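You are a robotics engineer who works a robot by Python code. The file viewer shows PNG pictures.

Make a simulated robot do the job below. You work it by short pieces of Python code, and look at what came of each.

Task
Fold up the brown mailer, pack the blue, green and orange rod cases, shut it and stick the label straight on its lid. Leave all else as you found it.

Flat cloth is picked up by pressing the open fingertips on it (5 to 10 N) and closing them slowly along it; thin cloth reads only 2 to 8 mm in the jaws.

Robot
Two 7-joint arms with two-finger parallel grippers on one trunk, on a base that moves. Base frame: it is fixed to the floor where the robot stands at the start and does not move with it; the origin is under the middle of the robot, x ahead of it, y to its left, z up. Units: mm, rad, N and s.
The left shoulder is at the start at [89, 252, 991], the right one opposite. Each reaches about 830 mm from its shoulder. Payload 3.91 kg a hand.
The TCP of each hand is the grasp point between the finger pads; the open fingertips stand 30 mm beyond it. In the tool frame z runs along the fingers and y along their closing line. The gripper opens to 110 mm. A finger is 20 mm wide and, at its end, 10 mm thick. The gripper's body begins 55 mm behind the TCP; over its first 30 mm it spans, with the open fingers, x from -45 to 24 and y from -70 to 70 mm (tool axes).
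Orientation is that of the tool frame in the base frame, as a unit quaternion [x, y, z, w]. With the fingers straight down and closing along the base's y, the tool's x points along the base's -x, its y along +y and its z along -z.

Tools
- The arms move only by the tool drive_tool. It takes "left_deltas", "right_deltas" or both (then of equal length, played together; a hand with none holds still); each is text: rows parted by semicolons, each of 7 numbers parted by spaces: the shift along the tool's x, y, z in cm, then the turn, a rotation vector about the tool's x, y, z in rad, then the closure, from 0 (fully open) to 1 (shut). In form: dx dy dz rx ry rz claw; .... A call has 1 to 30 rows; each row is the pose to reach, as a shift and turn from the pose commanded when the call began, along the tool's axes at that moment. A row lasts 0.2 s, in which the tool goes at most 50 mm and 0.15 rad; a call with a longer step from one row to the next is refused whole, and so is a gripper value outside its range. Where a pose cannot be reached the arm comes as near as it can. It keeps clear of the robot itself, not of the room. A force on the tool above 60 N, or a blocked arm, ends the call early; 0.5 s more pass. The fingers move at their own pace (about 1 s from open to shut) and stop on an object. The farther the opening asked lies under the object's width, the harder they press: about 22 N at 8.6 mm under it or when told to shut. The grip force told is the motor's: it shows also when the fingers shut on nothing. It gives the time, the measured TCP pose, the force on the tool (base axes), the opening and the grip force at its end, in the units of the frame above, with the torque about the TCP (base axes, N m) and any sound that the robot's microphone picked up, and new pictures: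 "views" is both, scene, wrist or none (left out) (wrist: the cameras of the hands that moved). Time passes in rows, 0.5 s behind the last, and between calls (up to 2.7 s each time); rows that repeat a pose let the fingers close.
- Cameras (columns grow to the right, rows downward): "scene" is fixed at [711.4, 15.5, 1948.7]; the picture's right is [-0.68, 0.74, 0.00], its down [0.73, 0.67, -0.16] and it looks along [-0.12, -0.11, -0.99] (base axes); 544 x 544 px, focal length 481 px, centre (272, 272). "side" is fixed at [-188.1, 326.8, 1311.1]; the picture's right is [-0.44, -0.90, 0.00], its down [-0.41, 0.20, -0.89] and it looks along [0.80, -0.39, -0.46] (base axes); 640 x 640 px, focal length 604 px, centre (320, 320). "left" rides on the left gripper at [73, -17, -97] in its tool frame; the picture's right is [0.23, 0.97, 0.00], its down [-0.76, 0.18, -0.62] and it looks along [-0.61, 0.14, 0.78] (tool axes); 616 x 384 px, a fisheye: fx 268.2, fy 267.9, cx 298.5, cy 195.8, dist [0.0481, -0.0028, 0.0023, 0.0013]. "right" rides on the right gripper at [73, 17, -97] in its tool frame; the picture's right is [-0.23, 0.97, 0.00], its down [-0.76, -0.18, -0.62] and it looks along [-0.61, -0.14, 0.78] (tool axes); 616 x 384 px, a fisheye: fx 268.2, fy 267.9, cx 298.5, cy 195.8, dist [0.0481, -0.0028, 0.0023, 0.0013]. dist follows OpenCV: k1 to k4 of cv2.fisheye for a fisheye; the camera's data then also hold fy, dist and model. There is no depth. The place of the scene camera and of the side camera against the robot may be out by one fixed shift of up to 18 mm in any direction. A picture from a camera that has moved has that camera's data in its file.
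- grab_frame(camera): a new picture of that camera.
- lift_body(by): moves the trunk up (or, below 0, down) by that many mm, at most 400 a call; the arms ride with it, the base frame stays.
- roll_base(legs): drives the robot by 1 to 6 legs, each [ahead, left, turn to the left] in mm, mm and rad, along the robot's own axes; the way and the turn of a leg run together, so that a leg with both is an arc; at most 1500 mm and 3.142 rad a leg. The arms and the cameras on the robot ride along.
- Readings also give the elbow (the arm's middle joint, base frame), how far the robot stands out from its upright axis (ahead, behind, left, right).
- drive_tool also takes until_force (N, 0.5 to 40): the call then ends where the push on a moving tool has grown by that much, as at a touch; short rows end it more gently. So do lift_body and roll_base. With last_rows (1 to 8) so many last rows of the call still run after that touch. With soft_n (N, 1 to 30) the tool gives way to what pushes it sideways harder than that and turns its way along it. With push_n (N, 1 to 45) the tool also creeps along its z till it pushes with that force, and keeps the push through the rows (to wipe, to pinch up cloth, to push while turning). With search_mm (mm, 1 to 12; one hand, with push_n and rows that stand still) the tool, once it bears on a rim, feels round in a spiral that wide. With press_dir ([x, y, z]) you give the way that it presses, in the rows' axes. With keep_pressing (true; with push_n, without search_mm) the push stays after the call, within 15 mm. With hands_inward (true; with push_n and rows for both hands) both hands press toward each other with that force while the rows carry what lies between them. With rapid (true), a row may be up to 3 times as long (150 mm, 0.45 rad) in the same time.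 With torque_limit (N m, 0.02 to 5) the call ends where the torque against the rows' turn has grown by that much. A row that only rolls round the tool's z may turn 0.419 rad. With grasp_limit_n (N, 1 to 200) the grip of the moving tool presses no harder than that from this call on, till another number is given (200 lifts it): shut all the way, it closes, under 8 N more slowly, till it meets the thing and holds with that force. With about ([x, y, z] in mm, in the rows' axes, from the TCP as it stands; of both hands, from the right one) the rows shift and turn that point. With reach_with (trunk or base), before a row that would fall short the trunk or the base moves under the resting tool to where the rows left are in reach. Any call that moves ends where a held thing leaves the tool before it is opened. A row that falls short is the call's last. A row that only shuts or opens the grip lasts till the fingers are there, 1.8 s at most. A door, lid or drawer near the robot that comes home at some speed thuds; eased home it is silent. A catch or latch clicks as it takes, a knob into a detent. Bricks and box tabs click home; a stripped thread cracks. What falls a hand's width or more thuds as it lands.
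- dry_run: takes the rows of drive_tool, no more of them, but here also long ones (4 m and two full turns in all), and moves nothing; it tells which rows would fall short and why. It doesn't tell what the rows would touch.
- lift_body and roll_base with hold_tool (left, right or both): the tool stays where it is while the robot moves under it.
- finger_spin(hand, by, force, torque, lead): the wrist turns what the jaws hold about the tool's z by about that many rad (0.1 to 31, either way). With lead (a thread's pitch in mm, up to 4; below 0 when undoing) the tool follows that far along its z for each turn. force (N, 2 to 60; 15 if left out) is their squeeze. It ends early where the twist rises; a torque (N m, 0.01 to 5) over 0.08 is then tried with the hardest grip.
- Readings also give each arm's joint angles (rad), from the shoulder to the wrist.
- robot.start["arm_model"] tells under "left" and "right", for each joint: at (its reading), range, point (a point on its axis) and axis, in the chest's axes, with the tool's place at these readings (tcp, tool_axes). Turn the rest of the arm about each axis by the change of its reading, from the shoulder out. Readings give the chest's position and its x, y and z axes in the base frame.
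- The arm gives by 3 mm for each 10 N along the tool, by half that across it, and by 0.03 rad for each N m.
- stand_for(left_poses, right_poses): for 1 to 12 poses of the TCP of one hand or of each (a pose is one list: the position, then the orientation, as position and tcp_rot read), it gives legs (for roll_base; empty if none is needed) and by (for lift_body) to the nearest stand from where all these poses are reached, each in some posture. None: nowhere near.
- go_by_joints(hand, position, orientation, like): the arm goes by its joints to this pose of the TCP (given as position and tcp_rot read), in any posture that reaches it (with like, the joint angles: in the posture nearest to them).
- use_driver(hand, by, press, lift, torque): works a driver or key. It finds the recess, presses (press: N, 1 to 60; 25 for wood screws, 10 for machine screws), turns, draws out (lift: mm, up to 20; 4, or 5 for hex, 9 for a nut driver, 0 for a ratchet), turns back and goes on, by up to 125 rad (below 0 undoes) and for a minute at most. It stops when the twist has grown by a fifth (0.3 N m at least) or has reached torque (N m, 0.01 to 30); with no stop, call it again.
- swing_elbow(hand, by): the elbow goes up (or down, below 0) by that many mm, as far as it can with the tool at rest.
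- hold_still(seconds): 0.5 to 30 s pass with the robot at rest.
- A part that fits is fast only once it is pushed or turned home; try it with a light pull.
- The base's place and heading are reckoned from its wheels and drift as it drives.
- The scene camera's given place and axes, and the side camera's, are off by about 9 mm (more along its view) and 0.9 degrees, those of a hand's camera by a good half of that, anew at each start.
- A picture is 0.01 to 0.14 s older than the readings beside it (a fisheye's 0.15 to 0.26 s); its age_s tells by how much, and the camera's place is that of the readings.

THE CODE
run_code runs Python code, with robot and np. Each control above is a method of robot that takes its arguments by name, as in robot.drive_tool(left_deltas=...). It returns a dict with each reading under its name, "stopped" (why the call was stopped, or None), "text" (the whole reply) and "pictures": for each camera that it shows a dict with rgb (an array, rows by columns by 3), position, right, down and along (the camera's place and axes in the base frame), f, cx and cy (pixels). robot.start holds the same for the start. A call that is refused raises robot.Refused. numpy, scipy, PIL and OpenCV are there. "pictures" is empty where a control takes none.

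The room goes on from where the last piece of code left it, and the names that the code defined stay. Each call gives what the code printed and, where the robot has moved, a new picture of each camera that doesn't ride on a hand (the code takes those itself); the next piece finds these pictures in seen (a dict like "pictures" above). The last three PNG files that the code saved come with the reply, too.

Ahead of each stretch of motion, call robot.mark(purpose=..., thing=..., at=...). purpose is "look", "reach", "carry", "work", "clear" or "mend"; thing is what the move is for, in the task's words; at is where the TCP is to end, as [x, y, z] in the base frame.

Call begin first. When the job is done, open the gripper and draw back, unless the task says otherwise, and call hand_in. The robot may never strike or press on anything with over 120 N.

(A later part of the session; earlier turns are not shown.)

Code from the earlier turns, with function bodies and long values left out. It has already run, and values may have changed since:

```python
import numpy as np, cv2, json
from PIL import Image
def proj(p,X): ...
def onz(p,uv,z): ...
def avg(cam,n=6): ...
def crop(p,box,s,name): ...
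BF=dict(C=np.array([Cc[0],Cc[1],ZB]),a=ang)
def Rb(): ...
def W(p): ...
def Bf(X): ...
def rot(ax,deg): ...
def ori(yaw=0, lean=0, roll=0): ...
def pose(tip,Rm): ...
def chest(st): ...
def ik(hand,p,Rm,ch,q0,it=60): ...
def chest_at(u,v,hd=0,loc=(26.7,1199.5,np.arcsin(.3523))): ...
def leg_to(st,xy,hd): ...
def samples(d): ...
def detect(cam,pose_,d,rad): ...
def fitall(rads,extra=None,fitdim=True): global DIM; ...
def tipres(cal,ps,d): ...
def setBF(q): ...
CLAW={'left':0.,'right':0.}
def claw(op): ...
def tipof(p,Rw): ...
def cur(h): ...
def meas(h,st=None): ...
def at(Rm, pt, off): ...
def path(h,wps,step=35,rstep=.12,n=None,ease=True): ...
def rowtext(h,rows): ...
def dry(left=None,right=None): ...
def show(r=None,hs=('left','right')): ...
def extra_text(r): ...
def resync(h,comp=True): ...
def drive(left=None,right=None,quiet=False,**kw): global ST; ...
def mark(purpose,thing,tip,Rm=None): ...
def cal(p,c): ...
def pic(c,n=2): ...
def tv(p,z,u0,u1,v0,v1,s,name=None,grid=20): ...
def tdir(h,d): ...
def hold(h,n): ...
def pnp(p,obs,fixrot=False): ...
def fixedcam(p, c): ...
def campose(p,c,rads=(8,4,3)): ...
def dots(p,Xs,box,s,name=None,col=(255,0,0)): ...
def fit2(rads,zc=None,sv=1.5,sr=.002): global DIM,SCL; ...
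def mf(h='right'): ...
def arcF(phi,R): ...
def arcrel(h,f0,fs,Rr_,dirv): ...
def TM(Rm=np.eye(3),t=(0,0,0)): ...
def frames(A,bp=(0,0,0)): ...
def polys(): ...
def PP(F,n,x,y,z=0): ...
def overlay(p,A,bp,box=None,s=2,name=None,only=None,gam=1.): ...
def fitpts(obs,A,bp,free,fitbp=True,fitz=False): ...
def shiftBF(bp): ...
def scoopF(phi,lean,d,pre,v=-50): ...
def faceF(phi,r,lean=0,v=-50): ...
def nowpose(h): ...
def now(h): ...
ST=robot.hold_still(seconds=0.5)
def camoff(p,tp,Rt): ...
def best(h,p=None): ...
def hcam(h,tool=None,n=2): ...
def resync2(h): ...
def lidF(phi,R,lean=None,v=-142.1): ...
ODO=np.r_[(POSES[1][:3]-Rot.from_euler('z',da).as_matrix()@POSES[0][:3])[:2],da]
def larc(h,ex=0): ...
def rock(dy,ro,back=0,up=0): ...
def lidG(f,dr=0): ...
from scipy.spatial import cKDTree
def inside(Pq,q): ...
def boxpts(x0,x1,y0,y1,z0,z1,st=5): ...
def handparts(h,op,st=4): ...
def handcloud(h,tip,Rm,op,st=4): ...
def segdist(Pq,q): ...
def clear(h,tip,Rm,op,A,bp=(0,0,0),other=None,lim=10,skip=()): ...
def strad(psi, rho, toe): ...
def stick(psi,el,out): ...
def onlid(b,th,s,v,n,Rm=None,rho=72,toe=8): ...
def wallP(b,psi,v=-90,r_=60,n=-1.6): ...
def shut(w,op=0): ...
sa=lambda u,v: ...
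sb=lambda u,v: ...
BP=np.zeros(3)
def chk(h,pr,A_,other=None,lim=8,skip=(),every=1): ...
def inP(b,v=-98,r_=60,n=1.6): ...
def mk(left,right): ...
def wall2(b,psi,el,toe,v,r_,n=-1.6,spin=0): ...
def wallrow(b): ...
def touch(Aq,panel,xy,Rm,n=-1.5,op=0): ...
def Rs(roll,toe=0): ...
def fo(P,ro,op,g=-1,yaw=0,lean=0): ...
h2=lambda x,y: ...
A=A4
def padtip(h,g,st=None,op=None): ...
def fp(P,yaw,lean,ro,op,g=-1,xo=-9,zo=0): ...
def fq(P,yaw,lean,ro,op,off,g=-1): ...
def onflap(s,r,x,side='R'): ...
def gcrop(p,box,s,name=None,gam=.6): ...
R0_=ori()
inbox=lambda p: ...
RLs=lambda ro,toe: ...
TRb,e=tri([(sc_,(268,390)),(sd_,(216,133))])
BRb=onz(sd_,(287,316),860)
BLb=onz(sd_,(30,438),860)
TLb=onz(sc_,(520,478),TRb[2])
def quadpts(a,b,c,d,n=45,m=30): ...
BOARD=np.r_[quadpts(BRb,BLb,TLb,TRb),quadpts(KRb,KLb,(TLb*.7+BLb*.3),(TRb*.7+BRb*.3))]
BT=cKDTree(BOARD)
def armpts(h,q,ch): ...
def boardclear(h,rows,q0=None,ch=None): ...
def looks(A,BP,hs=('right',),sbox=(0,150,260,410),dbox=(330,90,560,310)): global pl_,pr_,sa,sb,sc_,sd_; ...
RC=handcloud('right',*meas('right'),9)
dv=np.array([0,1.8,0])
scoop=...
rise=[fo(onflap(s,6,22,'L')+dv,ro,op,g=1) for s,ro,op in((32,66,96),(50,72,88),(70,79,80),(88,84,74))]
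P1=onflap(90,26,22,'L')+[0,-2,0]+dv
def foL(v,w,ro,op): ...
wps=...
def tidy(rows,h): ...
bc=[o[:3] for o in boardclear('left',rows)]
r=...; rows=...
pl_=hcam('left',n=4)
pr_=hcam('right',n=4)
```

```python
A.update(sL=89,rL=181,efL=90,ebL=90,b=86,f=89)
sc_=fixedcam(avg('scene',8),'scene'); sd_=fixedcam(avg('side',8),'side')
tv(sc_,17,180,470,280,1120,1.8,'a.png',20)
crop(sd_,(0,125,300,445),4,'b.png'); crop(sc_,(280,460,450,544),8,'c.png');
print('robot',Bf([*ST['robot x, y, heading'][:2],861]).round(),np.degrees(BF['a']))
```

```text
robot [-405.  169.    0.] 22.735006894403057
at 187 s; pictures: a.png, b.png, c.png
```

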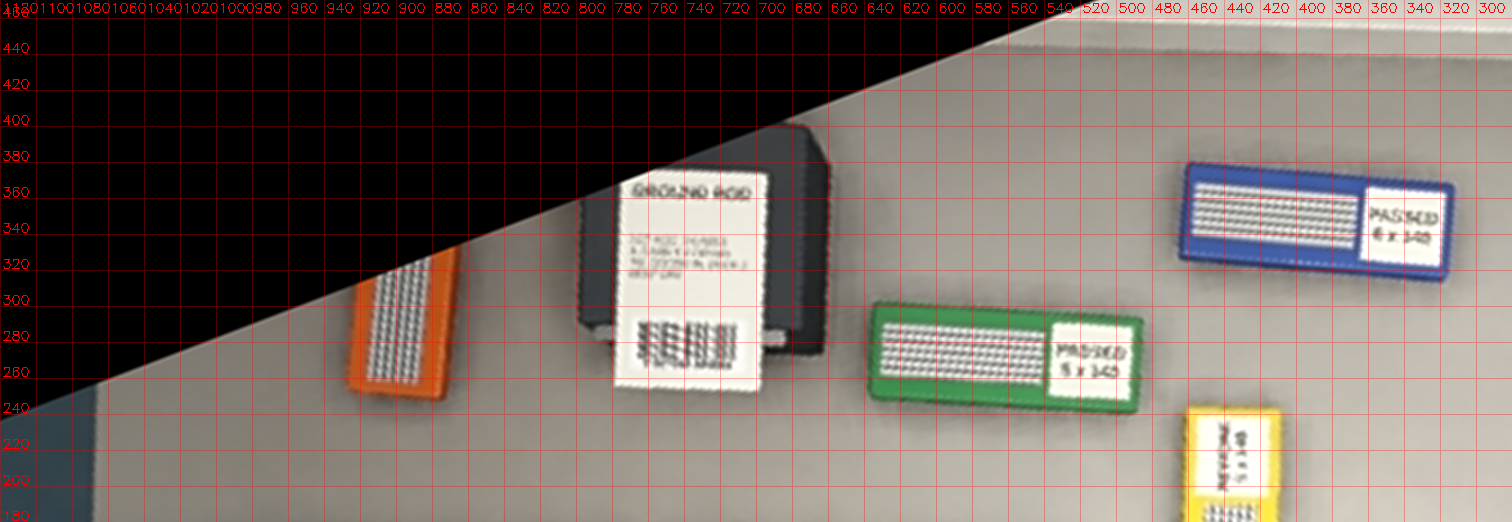

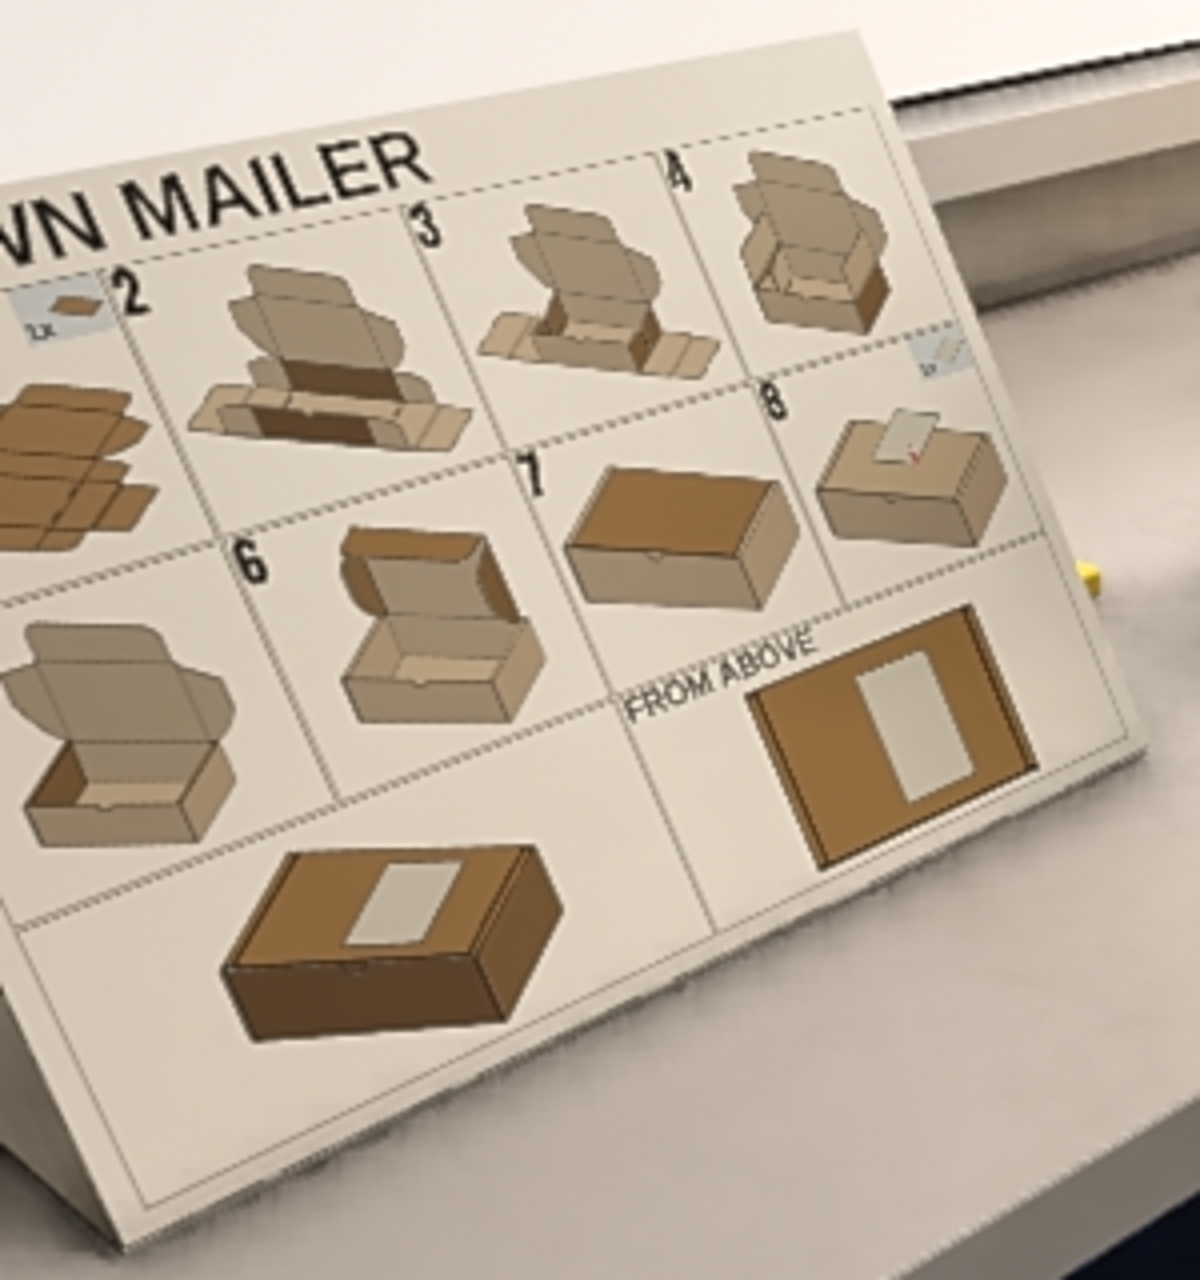

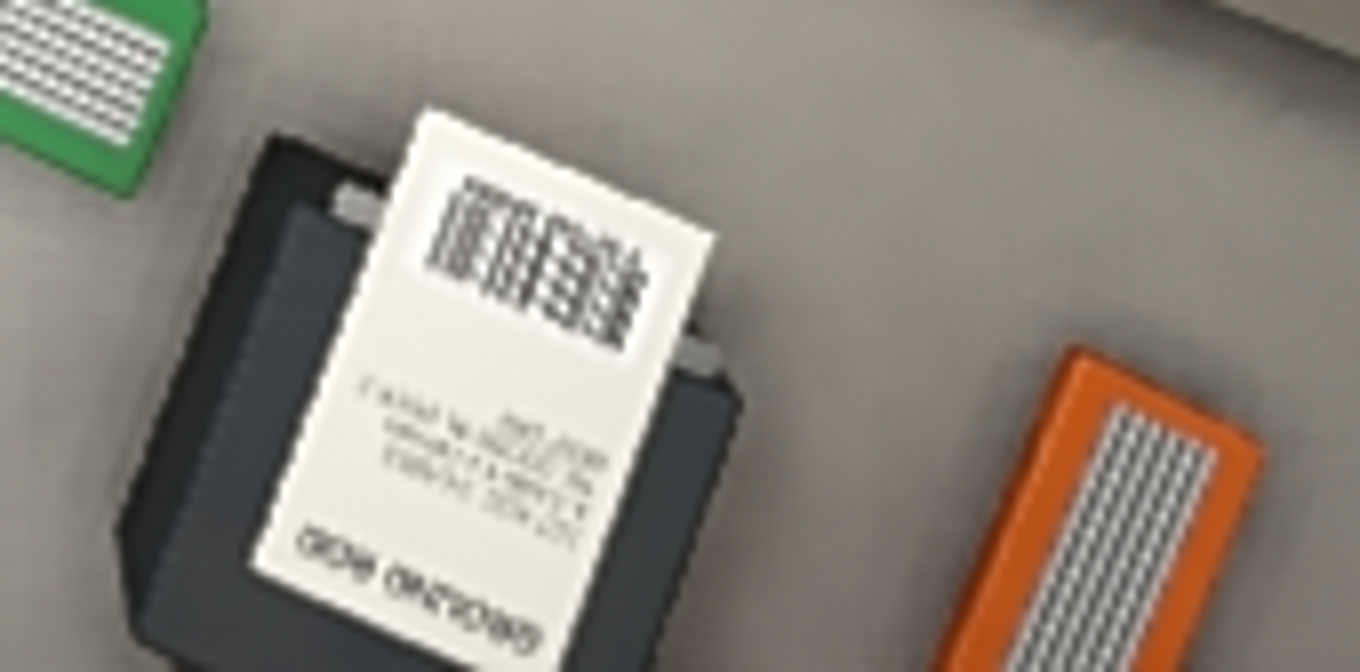

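```python
im1=crop(sc_,(135,420,315,495),7,'a.png'); im2=crop(sd_,(295,175,365,210),16,'b.png'); im3=crop(sc_,(0,355,50,420),12,'c.png')
for h in('left','right'):
    sh,el,wr=armpts(h,ST[h+'_joint angles'],chest(ST)); print(h,Bf(sh).round(),np.linalg.norm(el-sh).round(),np.linalg.norm(wr-el).round())
    q=np.array(ST[h+'_joint angles']); 
    for q3 in(.03,.2,.4,.6):
        q[3]=q3; sh,el,wr=armpts(h,q,chest(ST)); print(q3,np.linalg.norm(wr-sh).round(),end='; ')
print(); print(ODO)
for uv in [(60,134),(150,172),(300,234),(420,283),(540,331),(520,480),(498,540)]: print(uv,Bf(onz(sc_,uv,860)).round())
```

```text
left [-361.  421.  335.] 334.0 309.0
0.03 641.0; 0.2 643.0; 0.4 639.0; 0.6 629.0; right [-365.  -83.  335.] 334.0 309.0
0.03 641.0; 0.2 643.0; 0.4 639.0; 0.6 629.0; 
[-4.25832165 -8.60720256  0.012143  ]
(60, 134) [-231. -166.   -1.]
(150, 172) [-221.   72.   -1.]
(300, 234) [-207.  454.   -1.]
(420, 283) [-198.  747.   -1.]
(540, 331) [-1.91e+02  1.03e+03 -1.00e+00]
(520, 480) [ 1.270e+02  1.074e+03 -1.000e+00]
(498, 540) [ 2.560e+02  1.064e+03 -1.000e+00]
at 187 s; pictures: a.png, b.png, c.png
```

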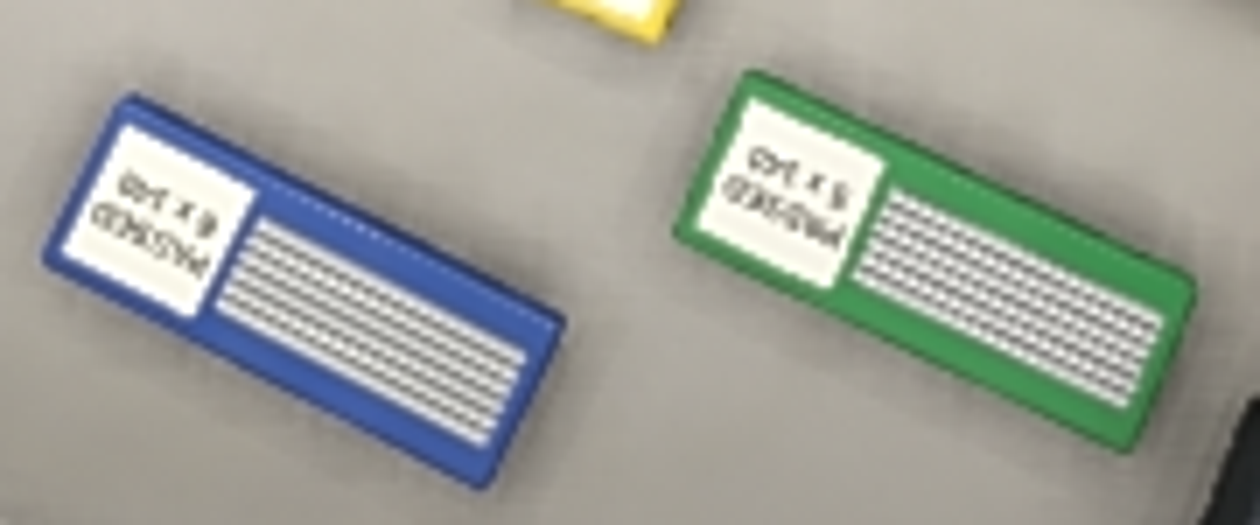

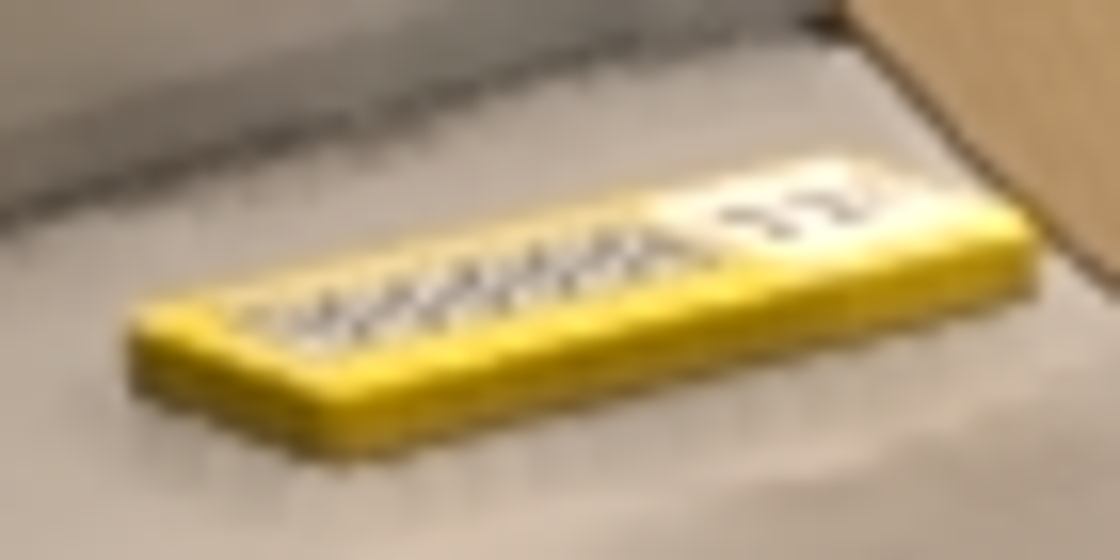

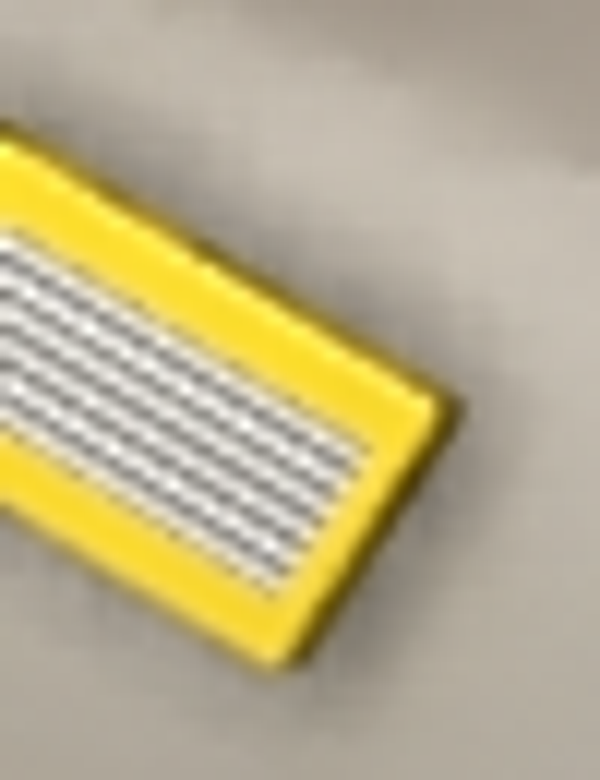

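```python
Xb=onz(sd_,(295+340/16,175+467/16),860); 
from scipy.optimize import minimize_scalar
hh=minimize_scalar(lambda h:np.linalg.norm(proj(sd_,Xb+[0,0,h])-(295+338/16,175+403/16)),bounds=(0,40),method='bounded').x; print('case height',hh)
CH=11.0
def casefit(cam,uvs,z):
    P=np.array([Bf(onz(cam,uv,861+z)) for uv in uvs]); c=P.mean(0)
    L=((P[1]-P[0])+(P[2]-P[3]))/2; Wd=((P[3]-P[0])+(P[2]-P[1]))/2
    a=np.degrees(np.arctan2(L[1],L[0])); print(c.round(1),'L',np.linalg.norm(L).round(1),'W',np.linalg.norm(Wd).round(1),'ang',a.round(1)); return dict(c=c,a=a,P=P)
f7=lambda x,y:(135+x/7,420+y/7)
CB=casefit(sc_,[f7(124,97),f7(565,325),f7(483,494),f7(38,261)],10); CG=casefit(sc_,[f7(747,69),f7(1202,284),f7(1127,458),f7(669,235)],10)
def edgeu(v): return -223+0.0335*v
def tryposes(h,poses,stand,q0=None,lift=0):
    ch=chest_at(*stand,loc=(24,1200+lift,np.arcsin(.348))); q=np.array(q0 if q0 is not None else [1.6,.8,-1.5,1.5,1.4,-1.2,0.]); out=[]
    for t,Rm,op in poses:
        q,e1,e2=ik(h,*pose(t,Rm),ch,q,it=40); sh,el,wr=armpts(h,q,ch)
        dfa=BT.query(np.linspace(el,wr,12))[0].min()-62
        hc=np.concatenate(list(handcloud(h,np.asarray(t,float),Rm,op,8).values()))@Rb().T+BF['C']
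        out.append(f"d{np.linalg.norm(wr-sh):.0f} e{e1:.0f}/{e2:.2f} fa{dfa:.0f} h{BT.query(hc)[0].min():.0f} el{Bf(el).round().astype(int).tolist()} q{q.round(1).tolist()}")
    return out
def Rcase(a,tilt): return rot('z',a-90)@rot('x',tilt)@ori(-90)
for stand in [(-305,560,2),(-305,620,2),(-305,620,10),(-310,560,12),(-300,680,2)]:
    print(stand,'gap',round(edgeu(stand[1])-stand[0]))
    for o in tryposes('right',[(np.r_[CB['c'][:2],3],Rcase(CB['a'],8),70),(np.r_[CG['c'][:2],5],Rcase(CG['a'],25),70),((10,0,5),Rcase(90,8),60),((10,0,17),Rcase(90,25),60)],stand): print('   ',o)
```

```text
case height 10.07117458628043
[349.5 387.6  10. ] L 150.1 W 52.9 ang 85.1
[272.6 561.7  10. ] L 150.9 W 53.7 ang 86.5
(-305, 560, 2) gap 101
    d612 e0/0.00 fa159 h186 el[64, 239, 254] q[1.7, 0.3, -1.4, 0.8, 1.4, -1.4, 2.1]
    d559 e0/0.00 fa74 h68 el[51, 248, 210] q[1.5, 0.3, -1.3, 1.2, 1.4, -1.2, 2.5]
    d444 e0/0.00 fa482 h425 el[-264, -23, 364] q[1.2, 1.8, -1.3, 1.8, 1.8, -1.1, 1.6]
    d495 e0/0.00 fa540 h474 el[-258, -24, 354] q[1.2, 1.7, -1.4, 1.6, 2.2, -1.2, 1.2]
(-305, 620, 2) gap 103
    d611 e0/0.00 fa145 h186 el[55, 264, 256] q[1.7, 0.4, -1.4, 0.8, 1.5, -1.4, 2.0]
    d545 e0/0.00 fa69 h68 el[40, 260, 214] q[1.5, 0.5, -1.3, 1.3, 1.5, -1.2, 2.4]
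    d491 e0/0.00 fa480 h425 el[-260, 36, 358] q[1.2, 1.7, -1.3, 1.6, 1.8, -1.1, 1.4]
    d545 e0/0.00 fa516 h474 el[-242, 36, 341] q[1.2, 1.7, -1.3, 1.3, 2.2, -1.3, 1.1]
(-305, 620, 10) gap 103
    d577 e0/0.00 fa165 h186 el[69, 228, 257] q[1.6, 0.7, -1.4, 1.1, 1.5, -1.4, 2.2]
    d511 e0/0.00 fa76 h68 el[62, 238, 219] q[1.5, 0.7, -1.3, 1.5, 1.5, -1.2, 2.5]
    d482 e0/0.00 fa478 h425 el[-235, 51, 393] q[1.2, 1.9, -1.5, 1.6, 2.0, -1.0, 1.3]
    d537 e0/0.00 fa508 h474 el[-223, 46, 362] q[1.4, 1.9, -1.7, 1.3, 2.3, -1.3, 1.0]
(-310, 560, 12) gap 106
    d575 e0/0.00 fa179 h186 el[84, 198, 254] q[1.6, 0.7, -1.4, 1.1, 1.5, -1.4, 2.3]
    d520 e0/0.00 fa81 h68 el[80, 224, 211] q[1.5, 0.6, -1.2, 1.4, 1.4, -1.2, 2.6]
    d433 e0/0.00 fa482 h425 el[-233, -2, 411] q[1.2, 2.0, -1.5, 1.9, 1.9, -0.9, 1.5]
    d487 e0/0.00 fa536 h474 el[-238, -8, 379] q[1.4, 2.0, -1.7, 1.6, 2.2, -1.1, 1.1]
(-300, 680, 2) gap 100
    d610 e0/0.00 fa128 h186 el[47, 293, 259] q[1.7, 0.5, -1.4, 0.8, 1.5, -1.4, 1.9]
    d532 e0/0.00 fa63 h68 el[26, 276, 220] q[1.5, 0.6, -1.3, 1.4, 1.5, -1.2, 2.3]
    d539 e0/0.00 fa462 h425 el[-243, 96, 347] q[1.2, 1.7, -1.3, 1.3, 1.9, -1.2, 1.2]
    d594 e0/0.00 fa457 h474 el[-210, 98, 319] q[1.2, 1.6, -1.3, 1.0, 2.2, -1.5, 0.9]
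at 187 s; pictures: none, as the robot has not moved
```

```python
CH=10.0
tR,RR=cur('right'); tL,RL=cur('left')
wR=[((0.5,-117,6),ori(),30),((0,-117,60),ori(-2),34),((-5,-112,100),ori(-10),50),((-30,-90,135),ori(-45,0,3),70)]
wL=[((0,118,14),ori(),30),((0,118,62),ori(),34),((-6,128,102),ori(),50),((-74,296,150),ori(),72)]
rowsL=path('left',wL,step=38); n=len(rowsL); rowsR=path('right',wR,n=n); print(n)
chk('right',rowsR[1:],A,None,7); print('L'); chk('left',rowsL[1:],A,None,7); dry(left=rowsL,right=rowsR)
print([round(110*(1-r[2])) for r in rowsR],[r[0][2].round() for r in rowsR]); print([round(110*(1-r[2])) for r in rowsL],[r[0][2].round() for r in rowsL])
def standnow():
    x,y,h=ST['robot x, y, heading']; p=Bf([x,y,861]); return np.array([p[0],p[1],np.degrees(h-BF['a'])])
def ride(s0,s1,t,Rm):
    Rz=rot('z',s1[2]-s0[2]); return Rz@(np.asarray(t,float)-[s0[0],s0[1],0])+[s1[0],s1[1],0],Rz@Rm
def legs_for(stands):
    st={'robot x, y, heading':list(ST['robot x, y, heading'])}; L=[]
    for s in stands:
        xy=W([s[0],s[1],0])[:2]; hd=BF['a']+np.radians(s[2]); L.append(leg_to(st,xy,hd)); st={'robot x, y, heading':[*xy,hd]}
    return L
def sweep(s0,legs,n=10):
    out=[]; s=np.array(s0,float)
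    for a,b,th in legs:
        for k in range(n):
            hd=np.radians(s[2])+th/n/2; s=s+[a/n*np.cos(hd)-b/n*np.sin(hd),a/n*np.sin(hd)+b/n*np.cos(hd),np.degrees(th/n)]; out.append(s)
    return out
def bdist(h,t,Rm,op): return BT.query(np.concatenate(list(handcloud(h,np.asarray(t,float),Rm,op,8).values()))@Rb().T+BF['C'])[0].min()
S4=(-318,560,12); s0=standnow(); legs=legs_for([S4]); print(s0,legs)
for s in sweep(s0,legs):
    a=ride(s0,s,*rowsR[-1][:2]); b=ride(s0,s,*rowsL[-1][:2])
    print(s.round(),a[0].round(),clear('right',*a,70,A,BP,None,35),b[0].round(),round(bdist('left',*b,72)))
```

```text
11
L
every row is in reach
[18, 31, 33, 39, 51, 54, 58, 62, 65, 67, 70] [np.float64(-1.0), np.float64(12.0), np.float64(41.0), np.float64(75.0), np.float64(102.0), np.float64(114.0), np.float64(122.0), np.float64(129.0), np.float64(132.0), np.float64(134.0), np.float64(135.0)]
[28, 32, 34, 45, 52, 56, 60, 63, 67, 69, 72] [np.float64(13.0), np.float64(30.0), np.float64(61.0), np.float64(93.0), np.float64(111.0), np.float64(124.0), np.float64(134.0), np.float64(142.0), np.float64(147.0), np.float64(149.0), np.float64(150.0)]
[-405.29240991  169.01345785   -0.50424444] [[126.26171964411859, 381.03403552761233, 0.21824023601026354]]
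[-393.  207.    1.] [-12. -44. 135.] {} [-64. 341. 150.] 157
[-381.  246.    2.] [  5.   3. 135.] {} [-56. 387. 150.] 118
[-370.  284.    3.] [ 21.  50. 135.] {} [-48. 433. 150.] 89
[-360.  323.    4.] [ 36.  98. 135.] {} [-41. 478. 150.] 77
[-351.  362.    6.] [ 50. 146. 135.] {'fin+/wL': 31.3} [-35. 524. 150.] 70
[-343.  401.    7.] [ 63. 194. 135.] {} [-31. 571. 150.] 61
[-335.  441.    8.] [ 75. 242. 135.] {} [-27. 617. 150.] 57
[-329.  480.    9.] [ 86. 291. 135.] {} [-24. 663. 150.] 53
[-323.  520.   11.] [ 96. 339. 135.] {} [-23. 709. 150.] 51
[-318.  560.   12.] [104. 388. 135.] {} [-22. 756. 150.] 49
at 187 s; pictures: scene, side
```

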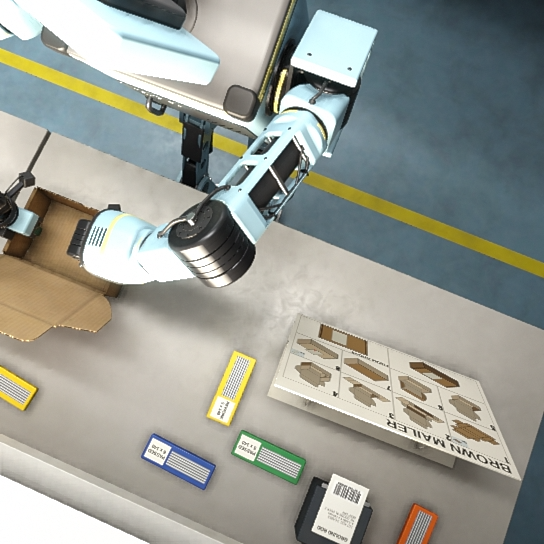

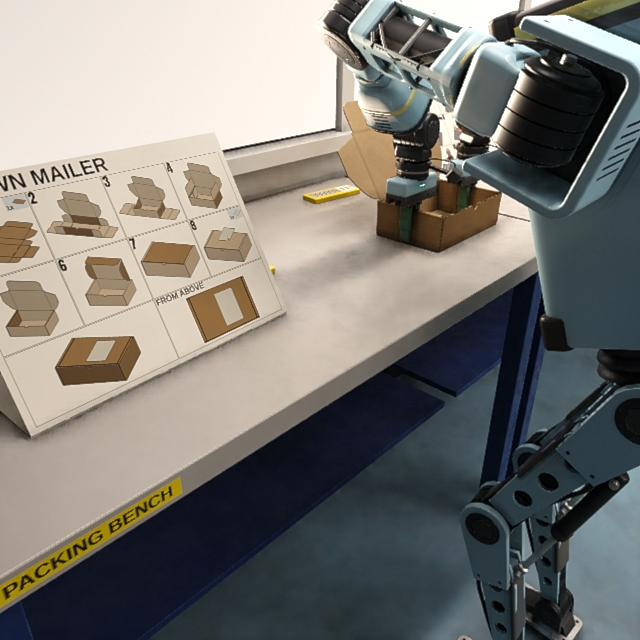

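```python
mark('clear','brown mailer',*rowsR[-1][:2])
drive(left=rowsL,right=rowsR); resync2('left'); resync2('right')
def boxcloud(A,st=8):
    F=frames(A,BP); out=[]
    for n,pl_ in polys().items():
        q=np.array(pl_[0],float); g=np.array([[x,y] for x in np.arange(q[:,0].min(),q[:,0].max()+1,st) for y in np.arange(q[:,1].min(),q[:,1].max()+1,st)])
        g=g[inside(g,pl_[0])]; e=np.concatenate([np.linspace(q[i-1],q[i],10) for i in range(len(q))]); g=np.r_[g.reshape(-1,2),e]
        out.append((np.c_[g,np.zeros(len(g)),np.ones(len(g))]@F[n].T)[:,:3])
    return np.concatenate(out)
def armnow(h):
    sh,el,wr=armpts(h,ST[h+'_joint angles'],chest(ST)); return Bf(sh),Bf(el),Bf(wr)
def sweepcheck(stands,A):
    s0=standnow(); legs=legs_for(stands); XT=cKDTree(boxcloud(A)); BB=cKDTree((BOARD-BF['C'])@Rb())
    for s in sweep(s0,legs):
        o=[s.round().tolist()]
        for h in('right','left'):
            sh,el,wr=[ride(s0,s,p,np.eye(3))[0] for p in armnow(h)]; P=np.r_[np.linspace(sh,el,10),np.linspace(el,wr,10)]
            t,Rm=ride(s0,s,*cur(h)); hc=np.concatenate(list(handcloud(h,t,Rm,ST[h+'_opening'],8).values()))
            o.append(f"{h[0]} el{el.round().astype(int).tolist()} tip{t.round().astype(int).tolist()} box {XT.query(P)[0].min()-65:.0f}/{XT.query(hc)[0].min():.0f} board {BB.query(P)[0].min()-65:.0f}/{BB.query(hc)[0].min():.0f}")
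        print(*o)
    return legs
legs=sweepcheck([S4],A)
```

```text
>> left joints allow a turn about the tool's z of: [4.538, -1.745] | right joints allow a turn about the tool's z of: [1.047, -4.887]
L tip [-72.7 294.6 147.9] cmd [-74. 296. 150.] dR [ 0.   0.2 -0. ] F [-0.6  1.  -0.3] T [-0.01 -0.03  0.01] op 71.9 g 0.1 q [ 2.58  0.56 -2.11  2.31  1.9  -1.11  1.53]
R tip [-28.7 -91.  134.7] cmd [-30. -90. 135.] dR [-0.1  0.2  0.3] F [-0.3  0.4  0. ] T [-0.02 -0.01 -0.02] op 69.6 g 0.0 q [ 1.94  1.09 -1.5   2.23  1.65 -1.58  1.91]
[-393.0, 207.0, 1.0] r el[-162, -322, 336] tip[-10, -44, 135] box 171/67 board 517/491 l el[-109, 617, 499] tip[-63, 340, 149] box 271/188 board 200/156
[-381.0, 245.0, 2.0] r el[-138, -279, 336] tip[7, 3, 135] box 157/66 board 468/443 l el[-106, 661, 499] tip[-54, 386, 149] box 290/231 board 177/118
[-370.0, 284.0, 3.0] r el[-116, -235, 336] tip[23, 50, 135] box 144/54 board 420/395 l el[-104, 706, 499] tip[-47, 432, 149] box 315/261 board 154/88
[-360.0, 323.0, 4.0] r el[-95, -190, 336] tip[38, 98, 135] box 131/42 board 371/348 l el[-104, 750, 499] tip[-40, 477, 149] box 345/294 board 138/75
[-351.0, 362.0, 6.0] r el[-74, -145, 336] tip[52, 146, 135] box 123/32 board 323/300 l el[-104, 795, 499] tip[-34, 523, 149] box 377/331 board 131/68
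[-343.0, 401.0, 7.0] r el[-55, -100, 336] tip[65, 194, 135] box 125/50 board 275/251 l el[-105, 839, 499] tip[-29, 570, 149] box 413/370 board 125/59
[-335.0, 441.0, 8.0] r el[-37, -54, 336] tip[77, 242, 135] box 129/65 board 227/202 l el[-107, 884, 499] tip[-26, 616, 149] box 451/412 board 121/55
[-329.0, 480.0, 9.0] r el[-20, -8, 336] tip[87, 291, 135] box 131/90 board 181/153 l el[-110, 928, 499] tip[-23, 662, 149] box 490/455 board 118/51
[-323.0, 520.0, 11.0] r el[-3, 39, 336] tip[97, 340, 135] box 133/125 board 136/103 l el[-114, 973, 499] tip[-21, 709, 149] box 531/499 board 115/49
[-318.0, 560.0, 12.0] r el[12, 86, 336] tip[106, 389, 135] box 133/161 board 94/54 l el[-119, 1017, 499] tip[-21, 755, 149] box 572/544 board 113/47
at 190 s; pictures: scene, side
```

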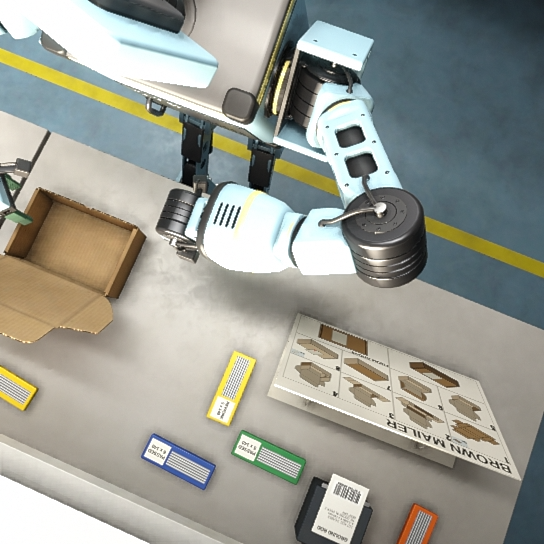

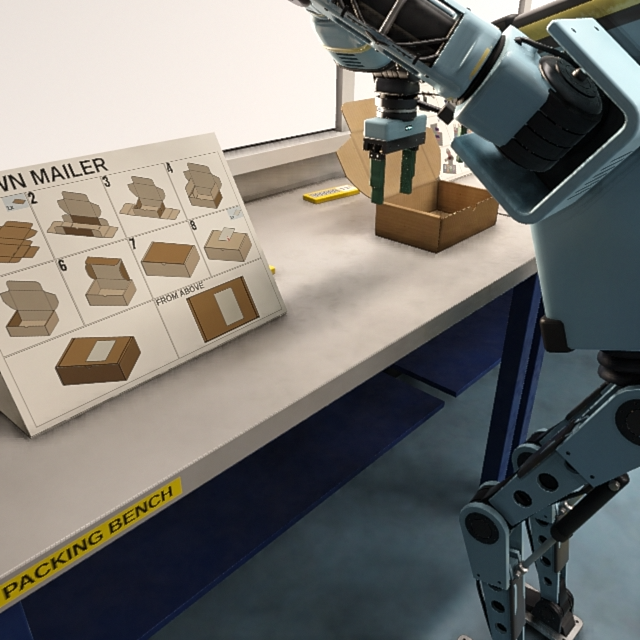

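```python
looks(A,BP,('right','left'),sbox=(0,160,200,360),dbox=(335,90,515,270))
```

```text
at 190 s; pictures: a.png, b.png, c.png
```

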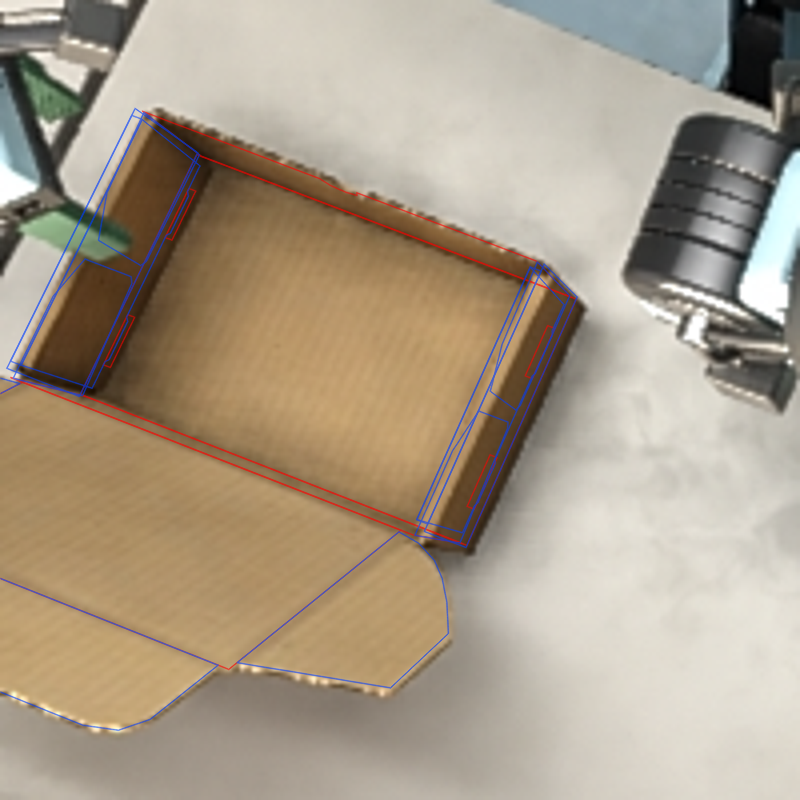

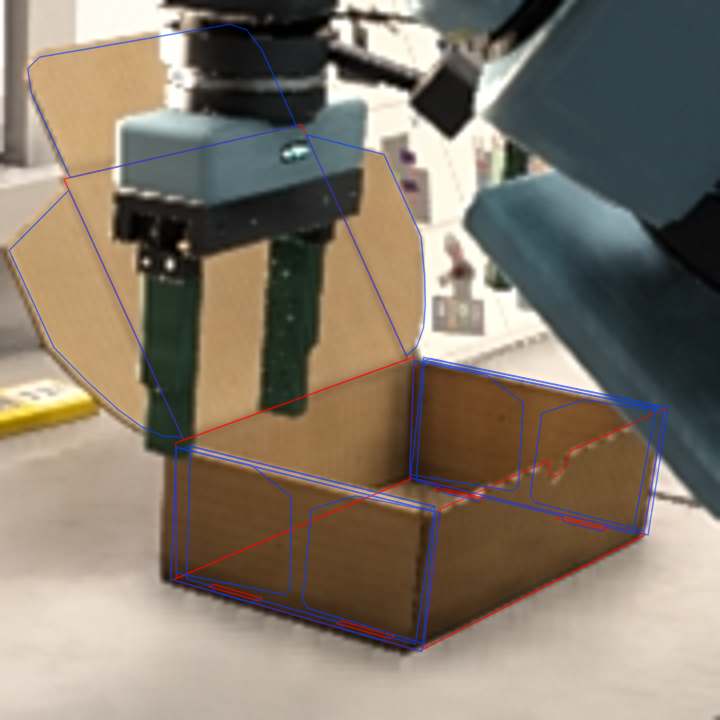

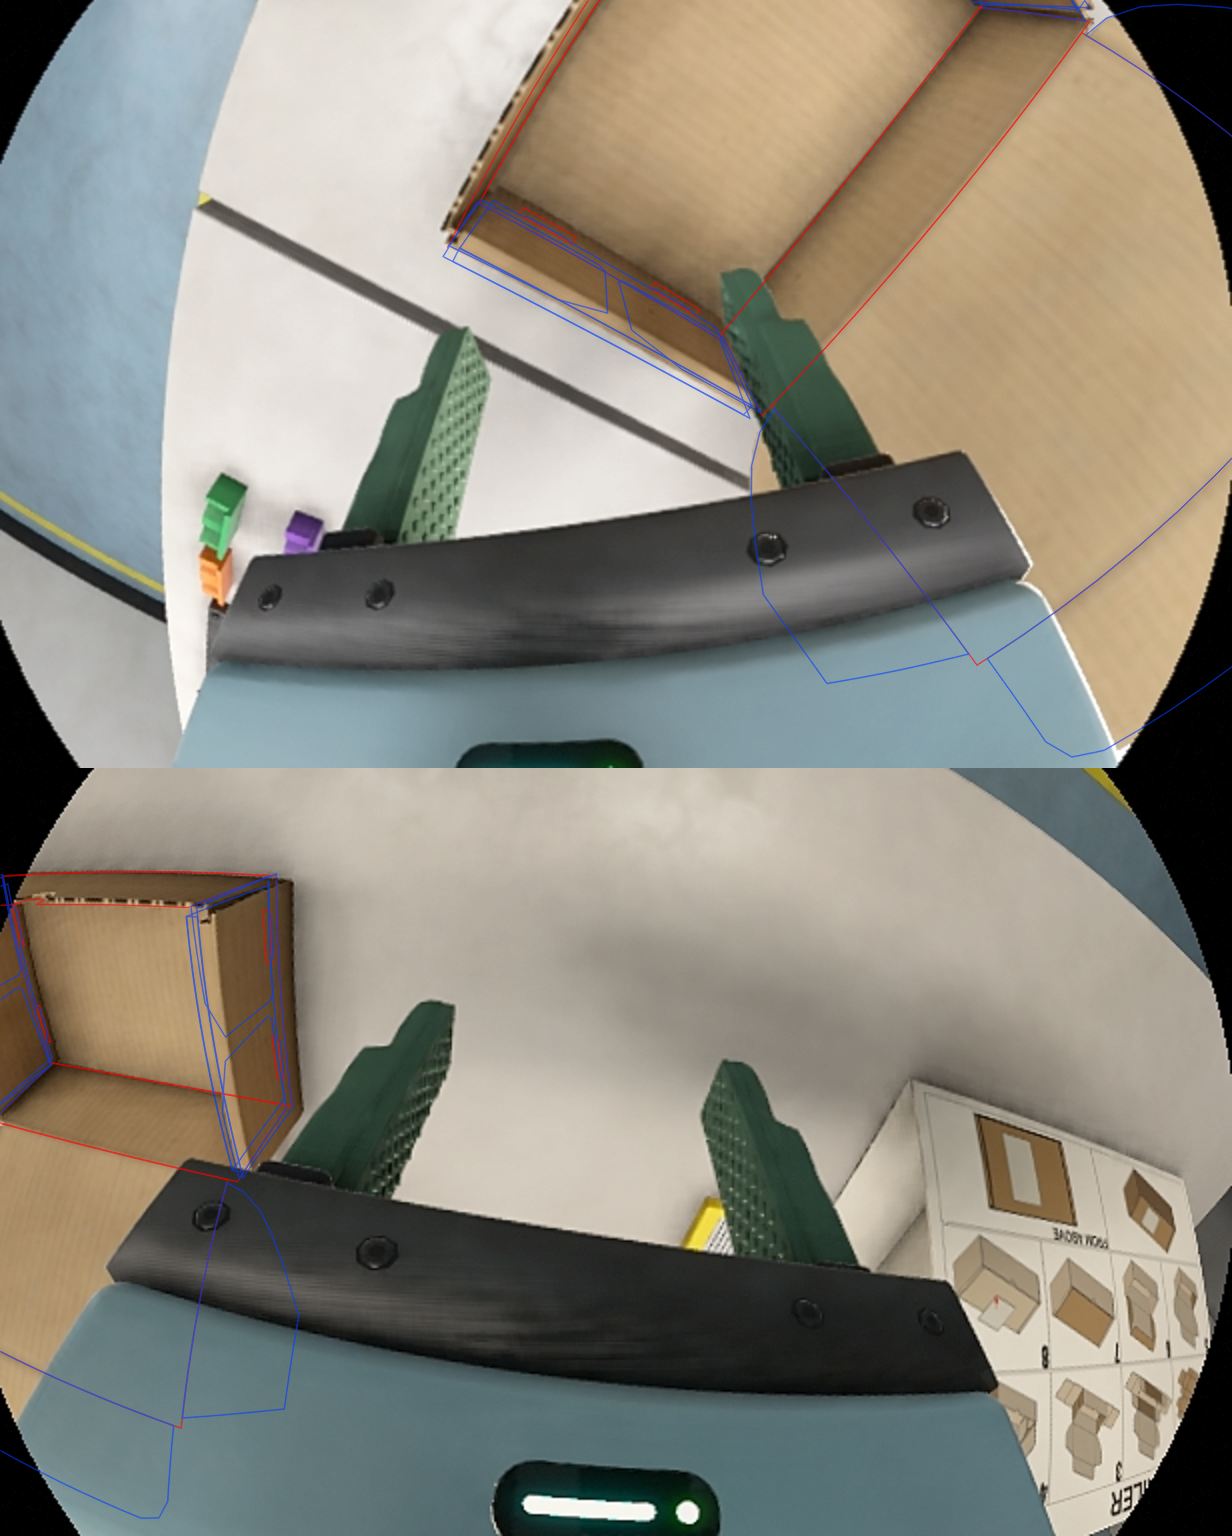

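```python
obs=[(sc_,'base',(-77.5,121.6),sa(587,307)),(sc_,'base',(77.5,121.6),sa(474,553)),(sc_,'f',(72.8,117),sa(154,110)),(sd_,'base',(-77.5,121.6),sb(410,653)),(sd_,'base',(77.5,121.6),sb(163,580)),(pl_,'base',(-77.5,121.6),h2(293,881-768)),(pl_,'base',(77.5,121.6),h2(303,1110-768)),(pr_,'f',(72.8,117),h2(445,229)),(sc_,'wL',(63.5,-119.5),sa(386,695))]
A4,BP=fitpts(obs,A,np.zeros(3),['lid','f'],fitbp=True); A.update(lid=A4['lid'])
def base(legs,**kw):
    global ST
    r=robot.roll_base(legs=legs,**kw); ST=r
    if r['stopped']: print('STOPPED:',r['stopped'])
    extra_text(r); resync2('left'); resync2('right'); print('stand',standnow().round(1)); show(); return r
mark('reach','blue rod case',np.r_[CB['c'][:2],3])
base(legs)
```

```text
bp [ 0.1  5.4 -1.2] dz -0.0 {'lid': -30.8, 'f': 88.0} res [ 0.3 -0.3 -0.5  0.4  0.7 -0.2 -0.5  0.4 -0.6  0.  -1.9 -0.9 -1.9  0.9
  0.7 -1.   1.3  0.3]
stand [-320.   569.5   12.2]
L tip [-21.7 765.6 149.4] cmd [-22.7 766.1 149.2] dR [0. 0. 0.] F [-0.2 -0.1  0. ] T [-0.03  0.02  0.  ] op 71.9 g 0.0 q [ 2.58  0.56 -2.12  2.31  1.9  -1.11  1.53]
R tip [105.9 398.9 134.3] cmd [105.4 399.3 134.7] dR [0. 0. 0.] F [-0.4 -0.5 -0.2] T [-0.03  0.03  0.  ] op 69.6 g 0.1 q [ 1.94  1.09 -1.5   2.23  1.65 -1.58  1.91]
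at 194 s; pictures: scene, side
```

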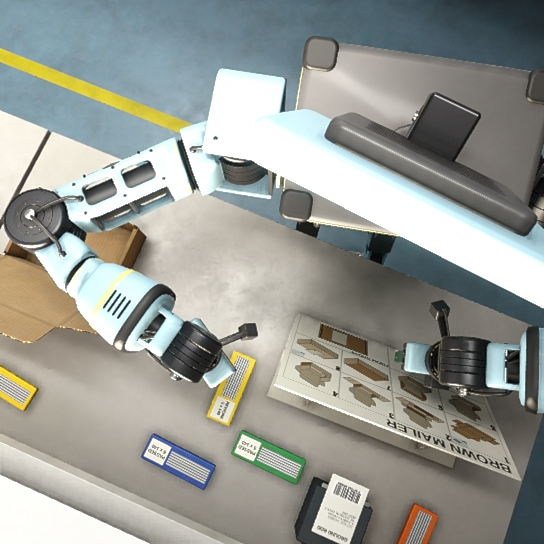

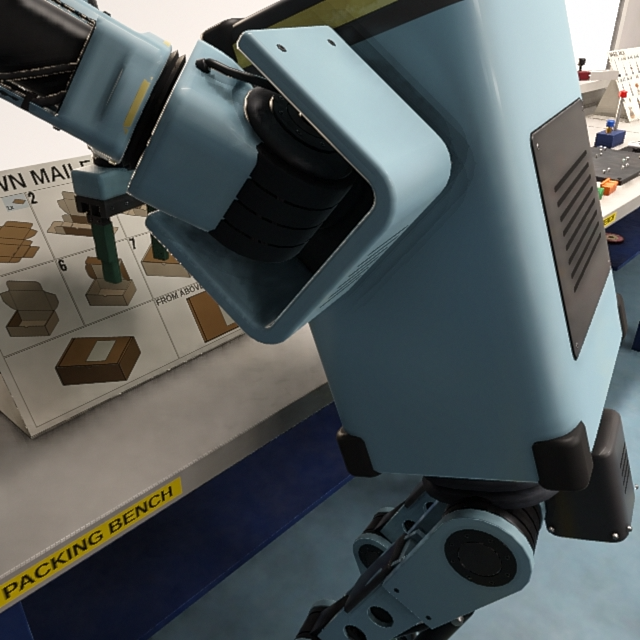

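```python
sc_=fixedcam(avg('scene',4),'scene')
YL=casefit(sc_,[(234.3,351.3),(255.7,359.2),(228.8,425.5),(206.7,417.3)],10)
LM={'blue':CB['P'],'green':CG['P'],'yel':YL['P'],'board':np.array([Bf(x) for x in(BRb,BLb,TLb,TRb)])}
def lmview(p,s=2,box=None,gam=.8):
    H_,W_=p['rgb'].shape[:2]; box=box or (0,0,W_,H_)
    im=overlay(p,A,BP,box,s,gam=gam); ov=im.copy()
    for n,P in LM.items():
        d=np.concatenate([np.linspace(P[i-1],P[i],10) for i in range(len(P))]); uv=(proj(p,d@Rb().T+BF['C'])-box[:2])*s
        for i in range(len(uv)-1):
            if np.abs(uv[i:i+2]).max()<4000 and np.linalg.norm(uv[i]-uv[i+1])<300: cv2.line(ov,tuple(int(t*8) for t in uv[i]),tuple(int(t*8) for t in uv[i+1]),(255,0,255),1,cv2.LINE_AA,3)
    return cv2.addWeighted(im,.3,ov,.7,0)
pr_=hcam('right',n=3); pl_=hcam('left',n=3)
Image.fromarray(lmview(pr_)).save('a.png'); Image.fromarray(lmview(pl_)).save('b.png')
```

```text
[168.9 436.   10. ] L 50.0 W 149.9 ang 91.3
at 194 s; pictures: a.png, b.png
```

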